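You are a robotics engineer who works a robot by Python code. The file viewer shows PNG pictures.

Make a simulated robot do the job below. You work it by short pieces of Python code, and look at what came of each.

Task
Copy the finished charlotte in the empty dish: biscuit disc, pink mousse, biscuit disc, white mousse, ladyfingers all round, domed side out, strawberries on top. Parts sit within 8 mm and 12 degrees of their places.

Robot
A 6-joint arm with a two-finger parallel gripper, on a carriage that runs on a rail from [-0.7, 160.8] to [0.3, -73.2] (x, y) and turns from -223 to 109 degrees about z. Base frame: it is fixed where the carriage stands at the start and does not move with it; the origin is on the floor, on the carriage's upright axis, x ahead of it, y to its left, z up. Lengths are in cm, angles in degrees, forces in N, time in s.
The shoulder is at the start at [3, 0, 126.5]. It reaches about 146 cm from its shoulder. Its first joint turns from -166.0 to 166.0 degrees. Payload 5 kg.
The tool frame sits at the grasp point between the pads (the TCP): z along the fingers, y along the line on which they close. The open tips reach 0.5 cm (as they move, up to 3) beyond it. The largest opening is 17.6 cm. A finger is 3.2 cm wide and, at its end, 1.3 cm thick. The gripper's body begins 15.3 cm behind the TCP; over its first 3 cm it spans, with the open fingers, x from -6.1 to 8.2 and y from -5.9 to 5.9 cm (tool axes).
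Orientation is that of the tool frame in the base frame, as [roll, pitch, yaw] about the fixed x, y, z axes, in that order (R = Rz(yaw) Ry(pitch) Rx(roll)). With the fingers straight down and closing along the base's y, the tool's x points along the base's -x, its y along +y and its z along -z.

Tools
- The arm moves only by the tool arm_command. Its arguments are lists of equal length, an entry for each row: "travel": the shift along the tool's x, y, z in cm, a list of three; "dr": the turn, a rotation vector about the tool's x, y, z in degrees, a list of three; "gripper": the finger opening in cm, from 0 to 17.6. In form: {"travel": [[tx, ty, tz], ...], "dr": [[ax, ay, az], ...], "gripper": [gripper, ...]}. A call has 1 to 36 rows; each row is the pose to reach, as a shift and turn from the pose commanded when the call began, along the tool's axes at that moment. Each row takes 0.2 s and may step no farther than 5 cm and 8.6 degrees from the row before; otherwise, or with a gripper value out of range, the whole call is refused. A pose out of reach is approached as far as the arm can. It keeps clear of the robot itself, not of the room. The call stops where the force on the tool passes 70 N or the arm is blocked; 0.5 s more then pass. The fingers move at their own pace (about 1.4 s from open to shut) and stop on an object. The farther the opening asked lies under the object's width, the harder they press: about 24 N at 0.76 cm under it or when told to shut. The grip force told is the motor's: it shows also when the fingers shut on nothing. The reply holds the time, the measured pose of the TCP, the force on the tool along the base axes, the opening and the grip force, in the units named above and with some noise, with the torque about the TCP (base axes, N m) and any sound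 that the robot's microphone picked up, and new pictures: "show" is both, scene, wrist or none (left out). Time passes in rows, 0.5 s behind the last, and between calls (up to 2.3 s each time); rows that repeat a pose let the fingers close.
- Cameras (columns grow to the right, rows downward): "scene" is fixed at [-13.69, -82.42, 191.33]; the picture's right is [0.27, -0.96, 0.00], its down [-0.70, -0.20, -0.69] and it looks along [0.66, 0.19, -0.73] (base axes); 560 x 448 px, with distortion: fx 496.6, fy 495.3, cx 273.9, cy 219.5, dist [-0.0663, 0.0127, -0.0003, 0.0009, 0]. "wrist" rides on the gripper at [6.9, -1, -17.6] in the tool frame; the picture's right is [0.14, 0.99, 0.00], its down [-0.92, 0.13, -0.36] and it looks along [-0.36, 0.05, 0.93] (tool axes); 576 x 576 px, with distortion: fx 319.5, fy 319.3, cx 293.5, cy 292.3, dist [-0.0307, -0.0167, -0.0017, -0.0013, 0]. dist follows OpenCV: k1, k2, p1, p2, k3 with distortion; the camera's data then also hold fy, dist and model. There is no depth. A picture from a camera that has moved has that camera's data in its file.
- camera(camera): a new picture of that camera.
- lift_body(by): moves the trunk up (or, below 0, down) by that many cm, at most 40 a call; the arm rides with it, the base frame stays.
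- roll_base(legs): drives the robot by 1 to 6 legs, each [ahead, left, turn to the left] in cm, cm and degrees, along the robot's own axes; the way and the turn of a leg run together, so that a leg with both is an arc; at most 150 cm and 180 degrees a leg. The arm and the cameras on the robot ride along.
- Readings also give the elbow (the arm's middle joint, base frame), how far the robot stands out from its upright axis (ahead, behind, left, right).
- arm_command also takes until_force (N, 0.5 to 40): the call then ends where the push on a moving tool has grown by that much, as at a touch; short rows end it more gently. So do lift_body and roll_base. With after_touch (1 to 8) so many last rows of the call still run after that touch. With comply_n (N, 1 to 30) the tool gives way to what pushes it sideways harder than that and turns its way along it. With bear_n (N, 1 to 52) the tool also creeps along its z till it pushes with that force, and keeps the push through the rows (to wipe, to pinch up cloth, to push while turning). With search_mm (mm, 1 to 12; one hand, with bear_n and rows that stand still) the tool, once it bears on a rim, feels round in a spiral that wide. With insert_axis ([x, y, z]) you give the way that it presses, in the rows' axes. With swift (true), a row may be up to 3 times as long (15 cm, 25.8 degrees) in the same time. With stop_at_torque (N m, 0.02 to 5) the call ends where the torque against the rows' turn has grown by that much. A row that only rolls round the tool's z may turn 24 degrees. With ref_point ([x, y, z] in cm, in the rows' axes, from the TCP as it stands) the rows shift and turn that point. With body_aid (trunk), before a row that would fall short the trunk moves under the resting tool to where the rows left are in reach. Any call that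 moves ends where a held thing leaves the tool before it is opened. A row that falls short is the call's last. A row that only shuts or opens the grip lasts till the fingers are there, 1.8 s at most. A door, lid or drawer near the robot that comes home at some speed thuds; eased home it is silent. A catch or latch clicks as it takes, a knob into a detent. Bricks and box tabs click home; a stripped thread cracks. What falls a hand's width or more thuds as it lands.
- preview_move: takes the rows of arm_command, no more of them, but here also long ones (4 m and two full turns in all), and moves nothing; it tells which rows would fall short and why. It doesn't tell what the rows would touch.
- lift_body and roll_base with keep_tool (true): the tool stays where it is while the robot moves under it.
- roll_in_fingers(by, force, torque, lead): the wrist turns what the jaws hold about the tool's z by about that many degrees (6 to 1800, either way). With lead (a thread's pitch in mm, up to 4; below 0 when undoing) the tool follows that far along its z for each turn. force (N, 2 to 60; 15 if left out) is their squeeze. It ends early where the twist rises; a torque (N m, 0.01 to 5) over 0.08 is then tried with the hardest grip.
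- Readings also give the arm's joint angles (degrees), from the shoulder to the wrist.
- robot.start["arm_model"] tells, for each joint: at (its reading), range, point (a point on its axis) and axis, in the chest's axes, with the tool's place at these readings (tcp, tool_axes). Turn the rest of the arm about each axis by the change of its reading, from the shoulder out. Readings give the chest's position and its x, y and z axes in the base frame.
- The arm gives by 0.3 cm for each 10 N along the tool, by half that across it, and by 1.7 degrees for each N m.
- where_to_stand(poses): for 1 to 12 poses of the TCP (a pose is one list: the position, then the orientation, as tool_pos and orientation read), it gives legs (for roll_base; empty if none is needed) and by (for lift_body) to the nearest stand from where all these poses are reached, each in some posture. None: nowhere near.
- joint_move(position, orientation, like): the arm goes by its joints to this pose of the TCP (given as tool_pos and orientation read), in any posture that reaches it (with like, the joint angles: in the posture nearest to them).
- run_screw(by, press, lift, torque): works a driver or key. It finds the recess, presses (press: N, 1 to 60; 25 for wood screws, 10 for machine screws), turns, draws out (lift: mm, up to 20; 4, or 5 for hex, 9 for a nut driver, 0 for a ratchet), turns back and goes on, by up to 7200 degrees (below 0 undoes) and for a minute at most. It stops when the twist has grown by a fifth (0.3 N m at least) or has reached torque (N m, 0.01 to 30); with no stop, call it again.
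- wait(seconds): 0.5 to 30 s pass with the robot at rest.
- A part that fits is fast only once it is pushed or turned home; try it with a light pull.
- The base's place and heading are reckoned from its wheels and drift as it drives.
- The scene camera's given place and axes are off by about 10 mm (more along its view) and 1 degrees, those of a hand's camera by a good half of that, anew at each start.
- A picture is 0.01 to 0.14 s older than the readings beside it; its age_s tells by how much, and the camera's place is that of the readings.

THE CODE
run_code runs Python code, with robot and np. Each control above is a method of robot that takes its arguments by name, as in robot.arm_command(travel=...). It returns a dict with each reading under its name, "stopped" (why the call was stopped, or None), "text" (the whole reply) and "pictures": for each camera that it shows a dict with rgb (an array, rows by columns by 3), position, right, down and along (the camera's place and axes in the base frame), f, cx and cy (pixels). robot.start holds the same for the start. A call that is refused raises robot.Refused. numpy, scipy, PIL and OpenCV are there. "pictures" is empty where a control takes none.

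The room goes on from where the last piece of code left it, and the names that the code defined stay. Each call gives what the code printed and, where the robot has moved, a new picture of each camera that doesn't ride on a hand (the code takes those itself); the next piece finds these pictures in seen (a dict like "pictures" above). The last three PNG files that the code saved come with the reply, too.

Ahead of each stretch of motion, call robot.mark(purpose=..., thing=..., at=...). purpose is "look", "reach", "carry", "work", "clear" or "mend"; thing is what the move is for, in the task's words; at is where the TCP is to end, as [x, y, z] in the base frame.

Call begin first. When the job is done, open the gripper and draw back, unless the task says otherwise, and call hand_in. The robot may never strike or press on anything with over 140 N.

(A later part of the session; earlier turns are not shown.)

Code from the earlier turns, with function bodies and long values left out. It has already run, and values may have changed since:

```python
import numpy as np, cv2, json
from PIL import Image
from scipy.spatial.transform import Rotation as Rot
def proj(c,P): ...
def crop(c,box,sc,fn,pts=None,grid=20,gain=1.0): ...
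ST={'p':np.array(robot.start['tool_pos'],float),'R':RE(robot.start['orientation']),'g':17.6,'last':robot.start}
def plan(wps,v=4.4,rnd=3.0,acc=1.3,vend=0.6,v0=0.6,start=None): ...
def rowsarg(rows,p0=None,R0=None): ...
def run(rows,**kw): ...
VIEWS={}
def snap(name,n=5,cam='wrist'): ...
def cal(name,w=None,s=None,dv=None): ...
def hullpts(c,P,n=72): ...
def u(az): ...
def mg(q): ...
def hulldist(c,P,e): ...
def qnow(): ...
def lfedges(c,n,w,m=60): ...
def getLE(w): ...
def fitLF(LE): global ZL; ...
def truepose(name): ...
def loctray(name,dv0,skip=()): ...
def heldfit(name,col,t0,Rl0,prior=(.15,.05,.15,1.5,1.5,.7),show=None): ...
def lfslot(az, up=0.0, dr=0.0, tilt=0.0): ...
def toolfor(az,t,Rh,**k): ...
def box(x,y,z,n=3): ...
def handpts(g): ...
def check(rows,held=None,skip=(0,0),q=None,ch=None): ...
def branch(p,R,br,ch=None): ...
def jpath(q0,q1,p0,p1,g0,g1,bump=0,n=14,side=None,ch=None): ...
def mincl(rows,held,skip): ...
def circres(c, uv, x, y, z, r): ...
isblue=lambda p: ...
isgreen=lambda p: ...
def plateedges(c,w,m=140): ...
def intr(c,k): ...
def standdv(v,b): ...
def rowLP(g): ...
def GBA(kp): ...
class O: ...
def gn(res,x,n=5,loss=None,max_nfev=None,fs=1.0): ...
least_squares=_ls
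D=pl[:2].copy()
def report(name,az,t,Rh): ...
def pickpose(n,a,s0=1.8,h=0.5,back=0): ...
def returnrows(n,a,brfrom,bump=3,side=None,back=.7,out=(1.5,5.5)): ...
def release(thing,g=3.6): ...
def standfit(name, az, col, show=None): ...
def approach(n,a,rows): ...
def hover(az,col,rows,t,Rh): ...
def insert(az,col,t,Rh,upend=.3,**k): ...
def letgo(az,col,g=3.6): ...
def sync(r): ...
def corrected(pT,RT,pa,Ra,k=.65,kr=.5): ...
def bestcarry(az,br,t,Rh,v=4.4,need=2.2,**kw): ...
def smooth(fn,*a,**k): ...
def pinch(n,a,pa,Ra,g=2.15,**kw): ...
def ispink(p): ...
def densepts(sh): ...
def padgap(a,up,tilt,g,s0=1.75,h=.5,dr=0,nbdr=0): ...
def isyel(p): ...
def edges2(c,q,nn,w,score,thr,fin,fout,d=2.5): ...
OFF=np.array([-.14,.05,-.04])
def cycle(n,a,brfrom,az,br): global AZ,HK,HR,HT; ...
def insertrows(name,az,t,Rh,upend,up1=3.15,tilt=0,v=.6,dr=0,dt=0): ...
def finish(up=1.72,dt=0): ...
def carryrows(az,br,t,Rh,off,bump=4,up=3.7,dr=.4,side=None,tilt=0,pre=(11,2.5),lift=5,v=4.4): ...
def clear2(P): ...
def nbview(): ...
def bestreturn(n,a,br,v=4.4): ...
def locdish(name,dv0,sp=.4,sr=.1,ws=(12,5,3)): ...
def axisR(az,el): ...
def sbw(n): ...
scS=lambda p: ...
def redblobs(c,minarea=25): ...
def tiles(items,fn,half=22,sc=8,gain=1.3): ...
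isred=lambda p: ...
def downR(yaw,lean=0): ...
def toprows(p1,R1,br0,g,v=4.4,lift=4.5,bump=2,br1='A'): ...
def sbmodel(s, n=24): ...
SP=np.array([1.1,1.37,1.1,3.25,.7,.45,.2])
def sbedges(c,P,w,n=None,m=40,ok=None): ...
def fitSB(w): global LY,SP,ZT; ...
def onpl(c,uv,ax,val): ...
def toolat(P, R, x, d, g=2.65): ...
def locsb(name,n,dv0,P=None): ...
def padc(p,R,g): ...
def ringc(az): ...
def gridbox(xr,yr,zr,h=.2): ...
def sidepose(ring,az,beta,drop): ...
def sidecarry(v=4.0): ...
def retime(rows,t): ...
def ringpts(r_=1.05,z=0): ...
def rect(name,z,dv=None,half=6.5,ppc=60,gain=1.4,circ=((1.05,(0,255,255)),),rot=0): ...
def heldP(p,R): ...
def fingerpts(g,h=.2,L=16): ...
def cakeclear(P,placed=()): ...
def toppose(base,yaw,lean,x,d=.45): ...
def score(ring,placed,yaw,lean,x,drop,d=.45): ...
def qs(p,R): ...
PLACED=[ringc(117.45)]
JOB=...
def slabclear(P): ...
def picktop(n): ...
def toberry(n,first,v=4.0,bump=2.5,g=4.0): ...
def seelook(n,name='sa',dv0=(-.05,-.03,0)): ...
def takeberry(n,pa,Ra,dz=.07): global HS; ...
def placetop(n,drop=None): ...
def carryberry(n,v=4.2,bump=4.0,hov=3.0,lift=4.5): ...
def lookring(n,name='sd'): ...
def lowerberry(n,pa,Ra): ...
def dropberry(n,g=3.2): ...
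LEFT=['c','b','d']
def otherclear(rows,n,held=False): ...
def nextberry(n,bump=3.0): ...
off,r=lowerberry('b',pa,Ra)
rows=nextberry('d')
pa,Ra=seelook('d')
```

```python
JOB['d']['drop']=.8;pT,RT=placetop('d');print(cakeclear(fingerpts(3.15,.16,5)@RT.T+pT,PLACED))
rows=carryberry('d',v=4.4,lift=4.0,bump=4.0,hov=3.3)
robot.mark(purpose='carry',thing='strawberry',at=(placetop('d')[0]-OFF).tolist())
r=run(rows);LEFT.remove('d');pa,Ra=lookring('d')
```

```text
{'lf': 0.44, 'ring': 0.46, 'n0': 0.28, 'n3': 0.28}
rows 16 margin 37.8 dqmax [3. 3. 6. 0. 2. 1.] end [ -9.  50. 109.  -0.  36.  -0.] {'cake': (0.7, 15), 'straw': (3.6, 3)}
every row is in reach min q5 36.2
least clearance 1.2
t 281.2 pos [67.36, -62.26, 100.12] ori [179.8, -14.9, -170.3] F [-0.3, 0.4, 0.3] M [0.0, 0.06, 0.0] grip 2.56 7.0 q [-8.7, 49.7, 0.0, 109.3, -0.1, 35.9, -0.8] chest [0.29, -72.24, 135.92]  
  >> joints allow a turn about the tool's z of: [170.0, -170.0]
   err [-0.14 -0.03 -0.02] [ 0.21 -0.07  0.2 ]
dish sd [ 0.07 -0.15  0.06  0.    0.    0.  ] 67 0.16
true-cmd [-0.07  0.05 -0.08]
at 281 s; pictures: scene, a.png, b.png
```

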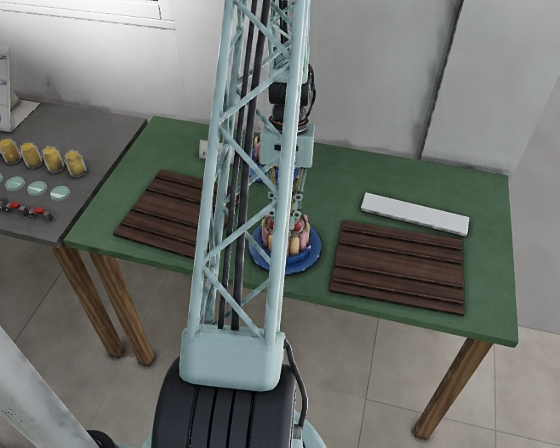

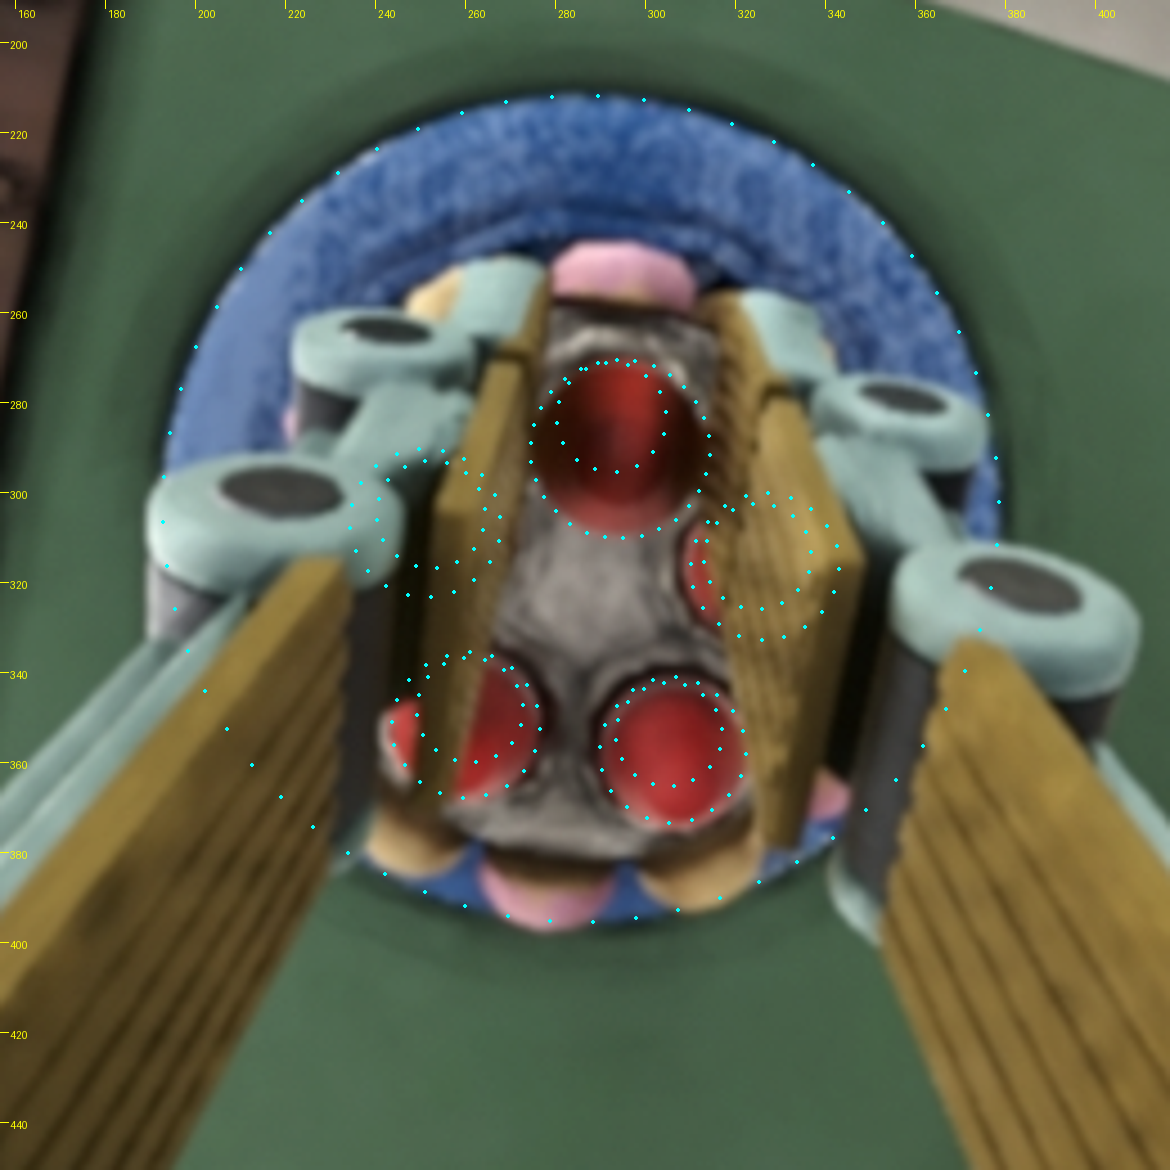

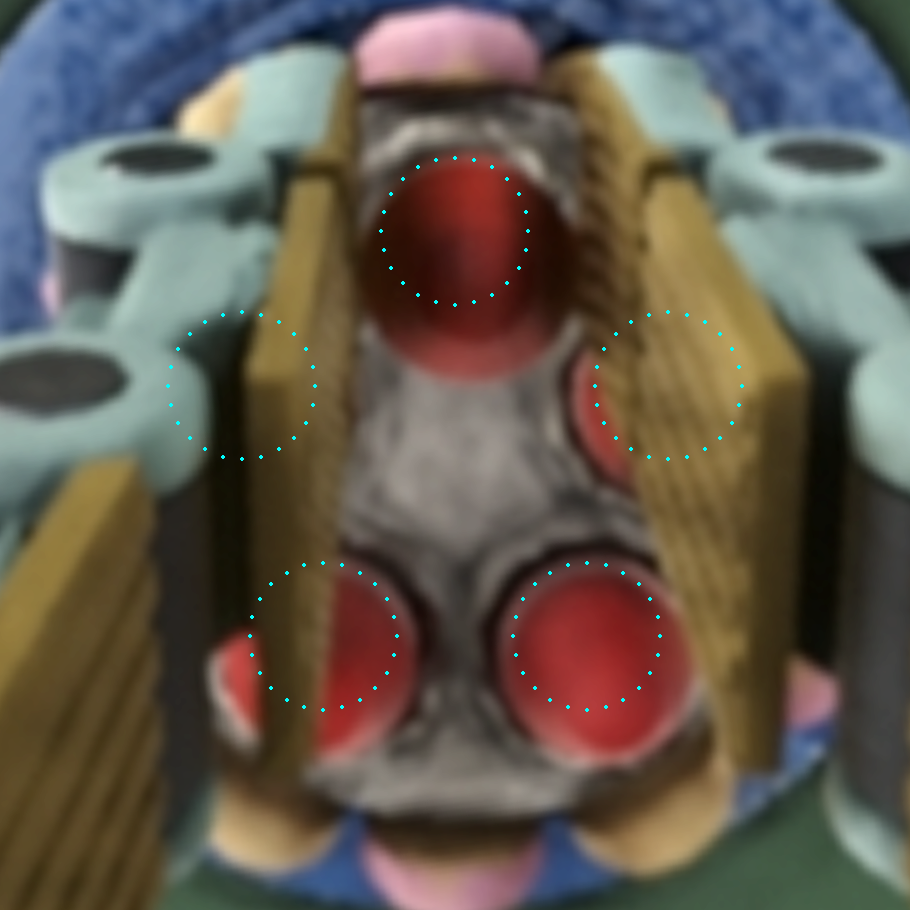

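```python
off,r=lowerberry('d',pa-.05*u(189.45),Ra)
if np.hypot(*off[:2])<.22 and off[2]<1.15 and not r['stopped']: dropberry('d')
```

```text
{'lf': 0.44, 'ring': 0.46, 'n0': 0.28, 'n3': 0.28}
t 282.9 pos [67.46, -62.21, 96.78] ori [179.7, -15.0, -170.3] F [0.1, -0.4, -0.6] M [0.01, -0.01, 0.03] grip 2.56 6.9 q [-8.6, 52.4, 0.0, 108.9, 0.2, 33.7, -1.0] chest [0.3, -72.23, 135.92]  
  >> joints allow a turn about the tool's z of: [170.0, -170.0]
   err [ 0.05  0.03 -0.09] [0.41 0.01 0.31]
dish se [-0.05 -0.18  0.    0.    0.    0.  ] 77 0.09
base - seat [0.04 0.01 0.7 ] tilt 0.5
t 283.4 pos [67.46, -62.22, 96.79] ori [179.7, -15.0, -170.3] F [-0.1, 0.5, 0.3] M [-0.01, -0.03, -0.03] grip 3.25 0.1 q [-8.6, 52.4, 0.0, 108.9, 0.2, 33.6, -1.0] chest [0.29, -72.23, 135.92]  
  >> mean force: [0.15, -0.04, -0.19]
  >> joints allow a turn about the tool's z of: [170.0, -170.0]
   err [ 0.05  0.02 -0.08] [0.41 0.01 0.31]
dish sf [-0.05 -0.19 -0.    0.    0.    0.  ] 67 0.11
at 283 s; pictures: scene, a.png
```

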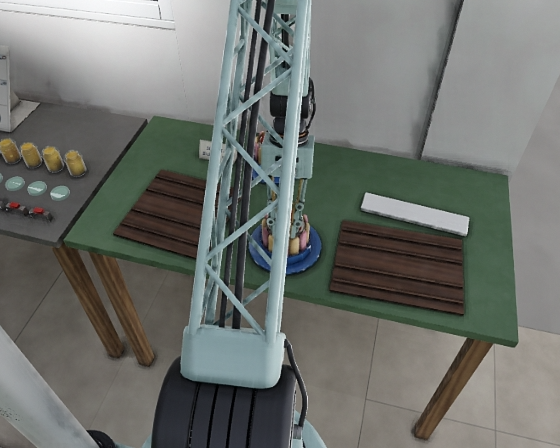

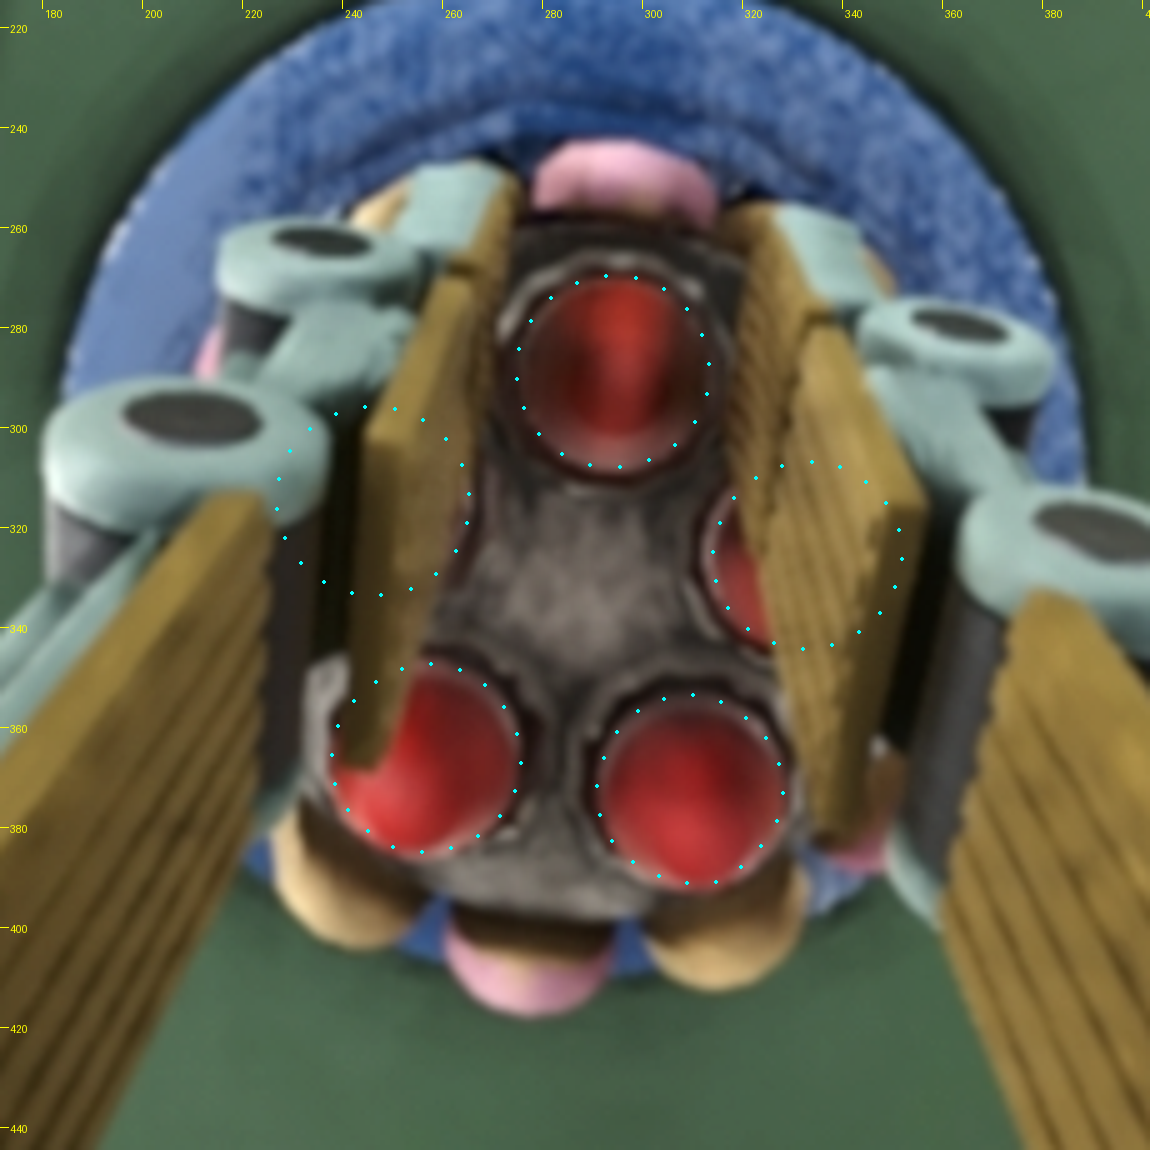

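```python
R0=ST['R'];pE=np.array([76.,-43.,112.])
rows=plan([(ST['p']+[0,0,5.5],R0,3.6),(pE,R0,9.0)],rnd=2.0,v=4.2,vend=.5);Q=check(rows,None,skip=(2,0));tx=robot.preview_move(**rowsarg(rows))['text'];print(tx);assert tx.startswith('every row')
cl=[min(v for k,v in cakeclear(fingerpts(g,.25)@R.T+p,PLACED).items() if k!='ring') for p,R,g in rows];print(cl);assert min(cl)>.4
robot.mark(purpose='clear',thing='strawberry',at=pE.tolist())
r=run(rows)
snap('F');locdish('F',np.zeros(6),ws=(6,4));c=cal('F');m=proj(c,np.r_[D[:2],90][None])[0].astype(int)
crop(c,(m[0]-95,m[1]-95,m[0]+95,m[1]+95),6,'a.png',gain=1.4,grid=20,pts=np.concatenate([hullpts(c,sbmodel(SP)+q,14)[0] for q in PLACED]))
snap('SF',12,'scene');cs=cal('SF');crop(cs,(235,115,335,280),7,'b.png',gain=1.3,grid=20)
Image.fromarray(c['rgb']).resize((1000,1000),Image.BICUBIC).save('c.png')
```

```text
rows 10 margin 37.7 dqmax [2. 2. 4. 1. 3. 2.] end [-21.  48.  89.   3.  58.   9.] {'cake': (3.4, 2)}
every row is in reach
[0.64, 3.57, 6.07, 7.63, 9.29, 10.87, 12.89, 15.02, 16.56, 17.31]
t 286.1 pos [75.91, -43.03, 111.93] ori [179.9, -14.9, -170.5] F [0.2, 0.1, 0.7] M [0.05, 0.01, -0.04] grip 9.23 0.0 q [-20.4, 48.4, 0.0, 89.1, 3.6, 57.1, 8.7] chest [0.29, -72.23, 135.92]  
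  >> joints allow a turn about the tool's z of: [160.0, -180.0]
   err [-0.09 -0.03 -0.07] [ 0.23 -0.12  0.16]
dish F [-0.05  0.09 -0.04  0.    0.    0.  ] 72 0.17
at 286 s; pictures: scene, a.png, b.png, c.png
```

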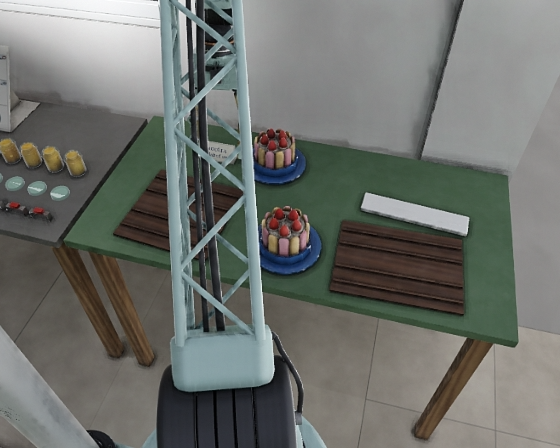

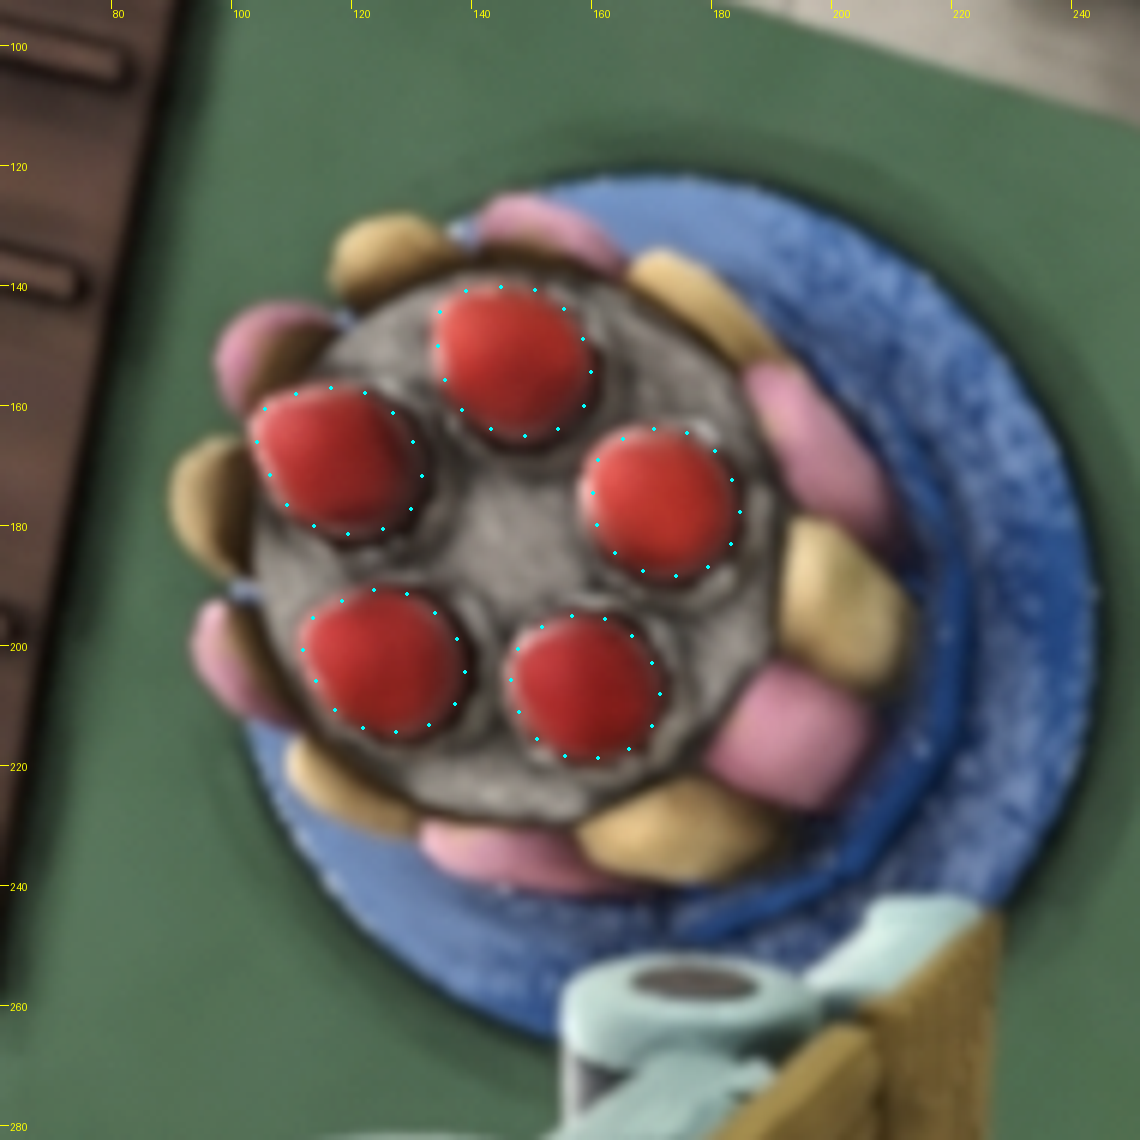

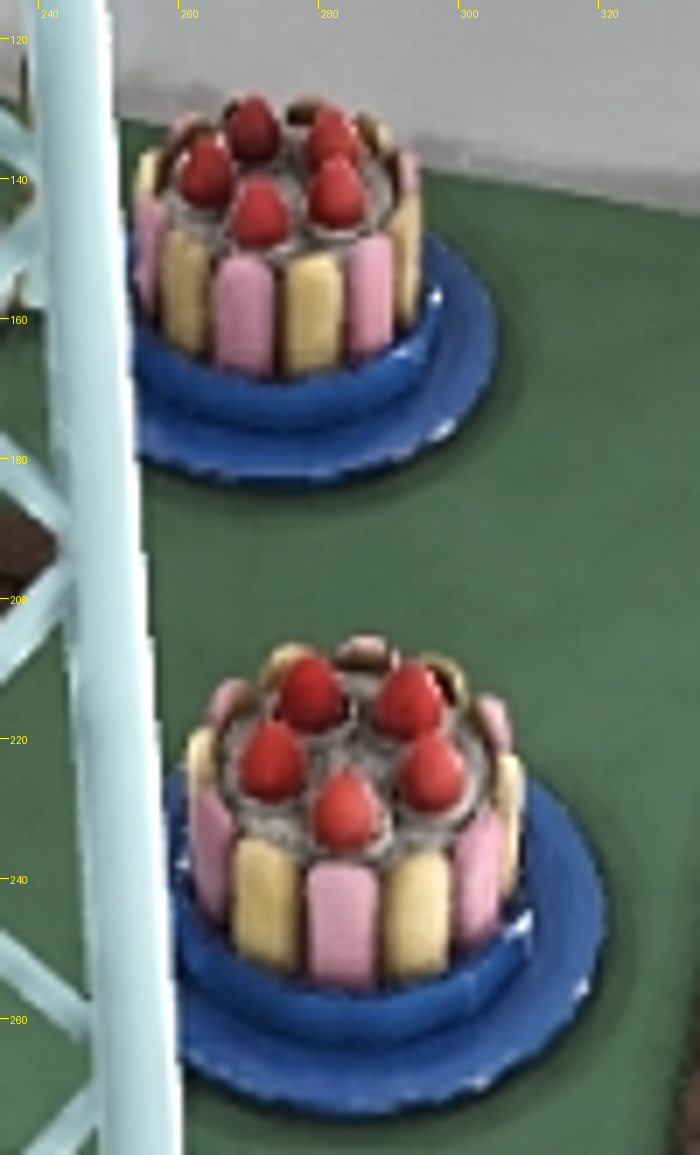

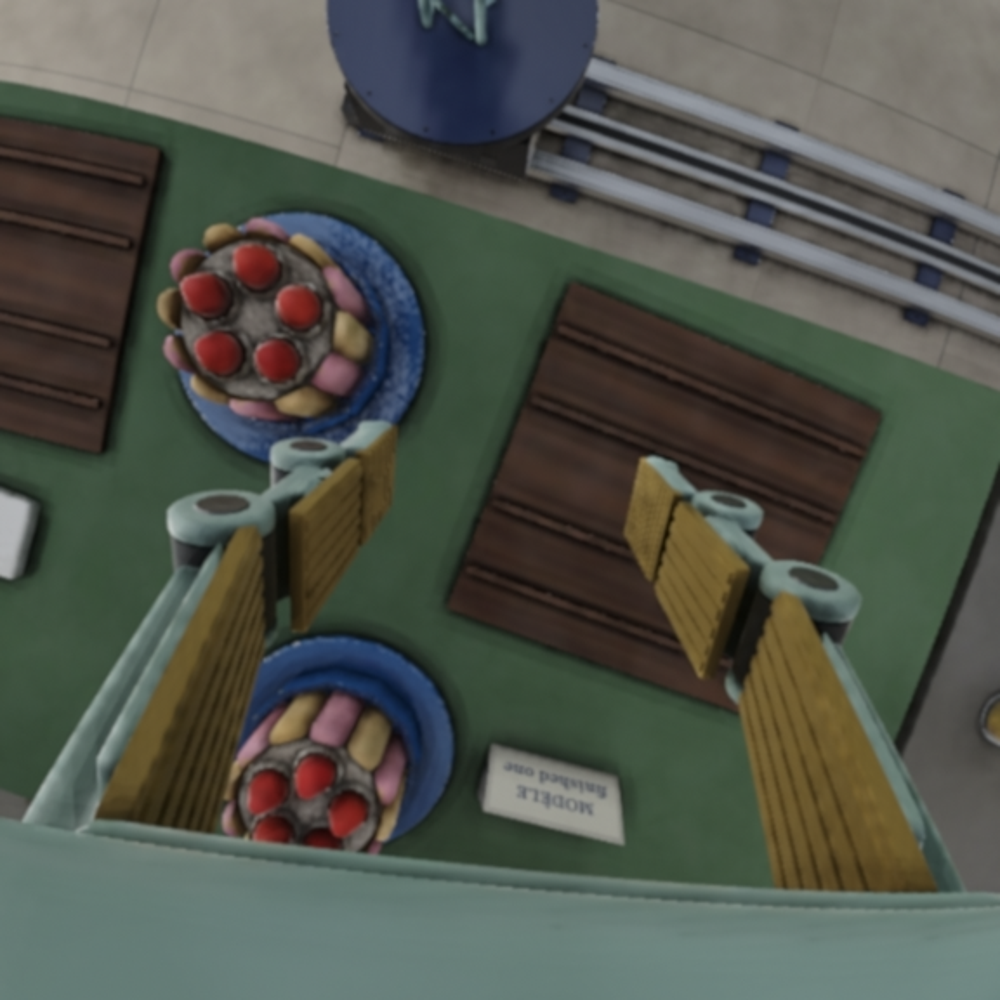

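```python
cF=cal('F');cs=cal('SF');M0=sbmodel(SP)
for q in PLACED:
    x=np.r_[0,0,0,0,0.]
    def PP(x): return M0@Rot.from_rotvec([x[3],x[4],0],degrees=True).as_matrix().T+q+x[:3]
    for w in(3,2):
        EE=[(c_,sbedges(c_,PP(x),w if c_ is cF else w*.6,None,m=50)) for c_ in(cF,cs)]
        x=least_squares(lambda x:np.concatenate([hulldist(c_,PP(x),e)-.2 for c_,e in EE if len(e)]+[x[3:]/30]),x,loss='soft_l1',f_scale=.5).x
    print('berry off (cm)',x[:3].round(2),'tilt',np.hypot(*x[3:]).round(1),[len(e) for c_,e in EE])
A=VIEWS['S0']['rgb'];B=VIEWS['SF']['rgb']
Image.fromarray(np.concatenate([A[90:360],B[90:360]],0)).resize((1120,1080),Image.BICUBIC).save('a.png')
```

```text
berry off (cm) [ 0.09 -0.12  0.11] tilt 3.5 [50, 50]
berry off (cm) [0.14 0.09 0.34] tilt 9.0 [50, 29]
berry off (cm) [ 0.07 -0.15  0.01] tilt 4.7 [50, 39]
berry off (cm) [-0.03 -0.05  0.23] tilt 5.6 [45, 45]
berry off (cm) [ 0.05 -0.06  0.11] tilt 4.2 [50, 50]
at 286 s; pictures: a.png
```

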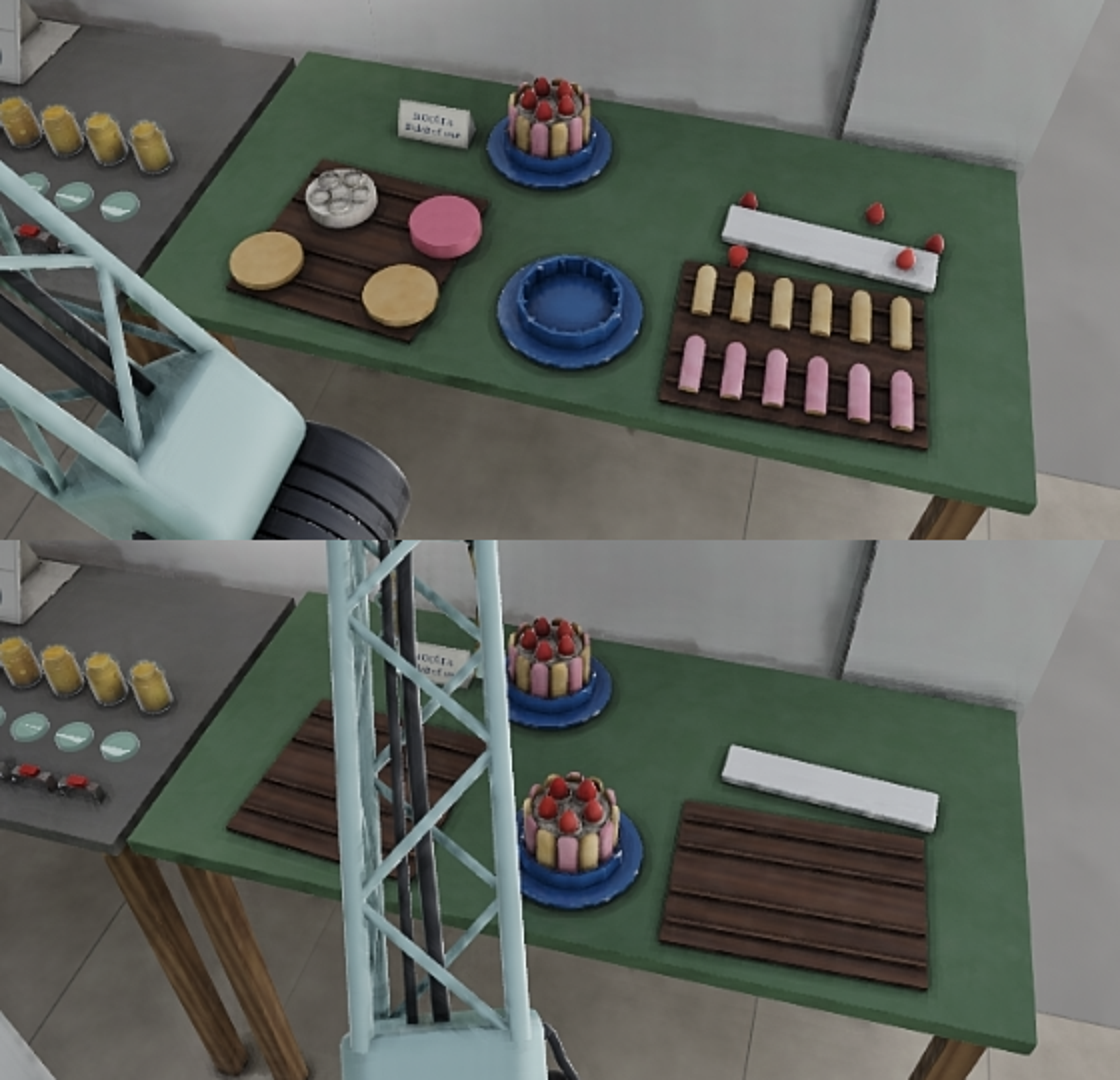

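```python
Cs=[cal('F'),cal('sf'),cal('SF')]
for i,q in enumerate(PLACED):
    x=np.zeros(4)
    def PP(x): return M0@Rot.from_rotvec([x[2],x[3],0],degrees=True).as_matrix().T+q+[x[0],x[1],.08]
    use=Cs[:2] if i in(1,2,4) else Cs[:1]
    for w in(3,2):
        EE=[(c_,sbedges(c_,PP(x),w,None,m=60)) for c_ in use]
        x=least_squares(lambda x:np.concatenate([hulldist(c_,PP(x),e)-.2 for c_,e in EE if len(e)]+[x[2:]/30]),x,loss='soft_l1',f_scale=.5).x
    print('berry',i,x[:2].round(2),'tilt',np.hypot(*x[2:]).round(1),[len(e) for c_,e in EE])
tiles([(Cs[0],M0+q+[0,0,.08]) for q in PLACED],'a.png',half=20,sc=7)
cs=Cs[2];crop(cs,(262,204,304,242),26,'b.png',gain=1.3,grid=10,pts=np.concatenate([hullpts(cs,M0+q+[0,0,.08],14)[0] for q in PLACED]))
```

```text
berry 0 [ 0.01 -0.13] tilt 2.1 [60]
berry 1 [0.06 0.03] tilt 3.1 [60, 45]
berry 2 [ 0.02 -0.09] tilt 3.1 [60, 48]
berry 3 [-0.08 -0.17] tilt 6.6 [56]
berry 4 [-0.09 -0.08] tilt 7.6 [60, 19]
at 286 s; pictures: t.png, a.png, b.png
```

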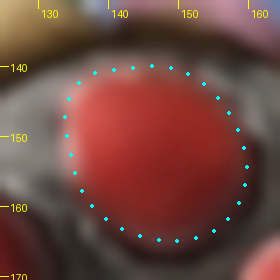

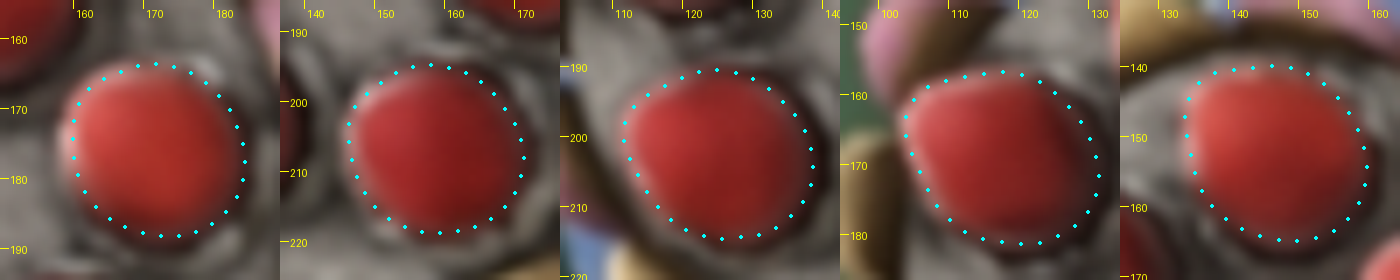

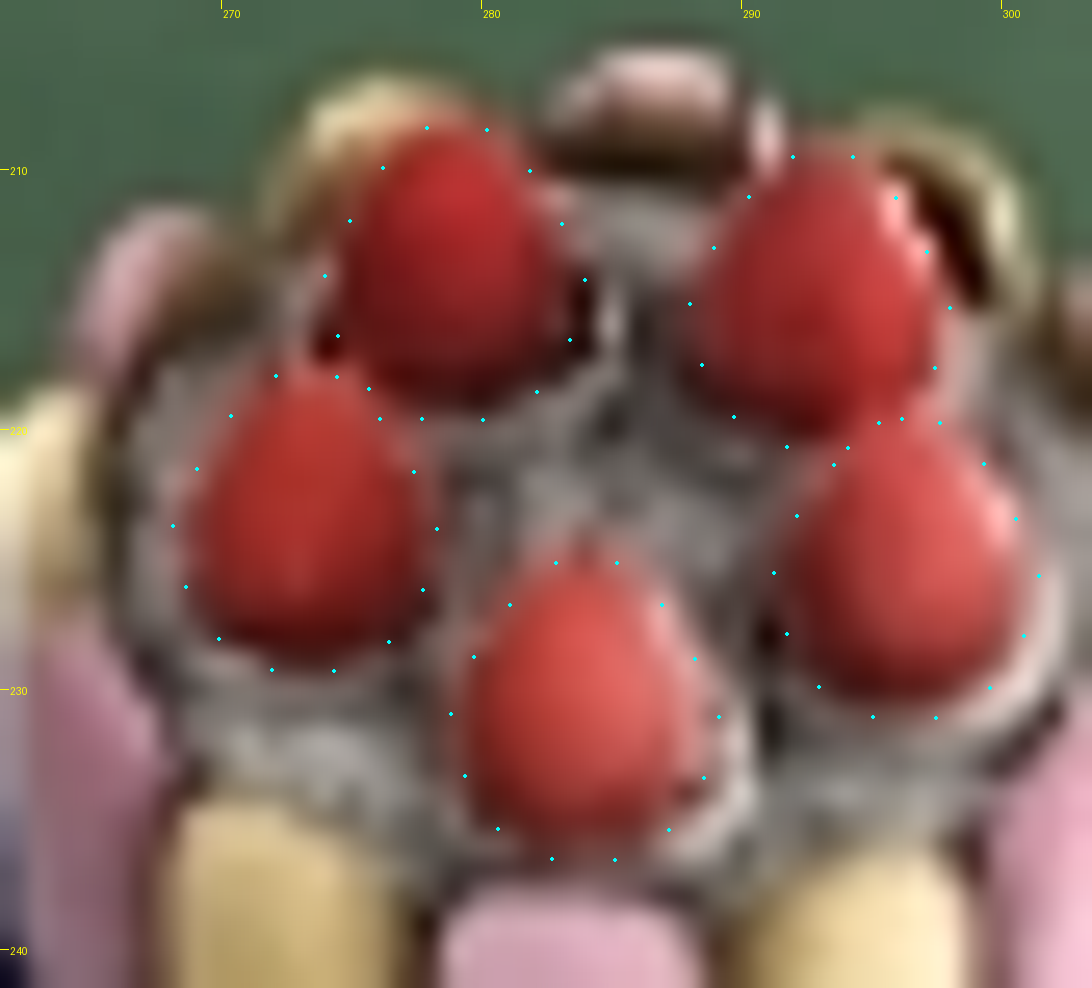

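Request:
hand_in()

```text
Handed in.
```

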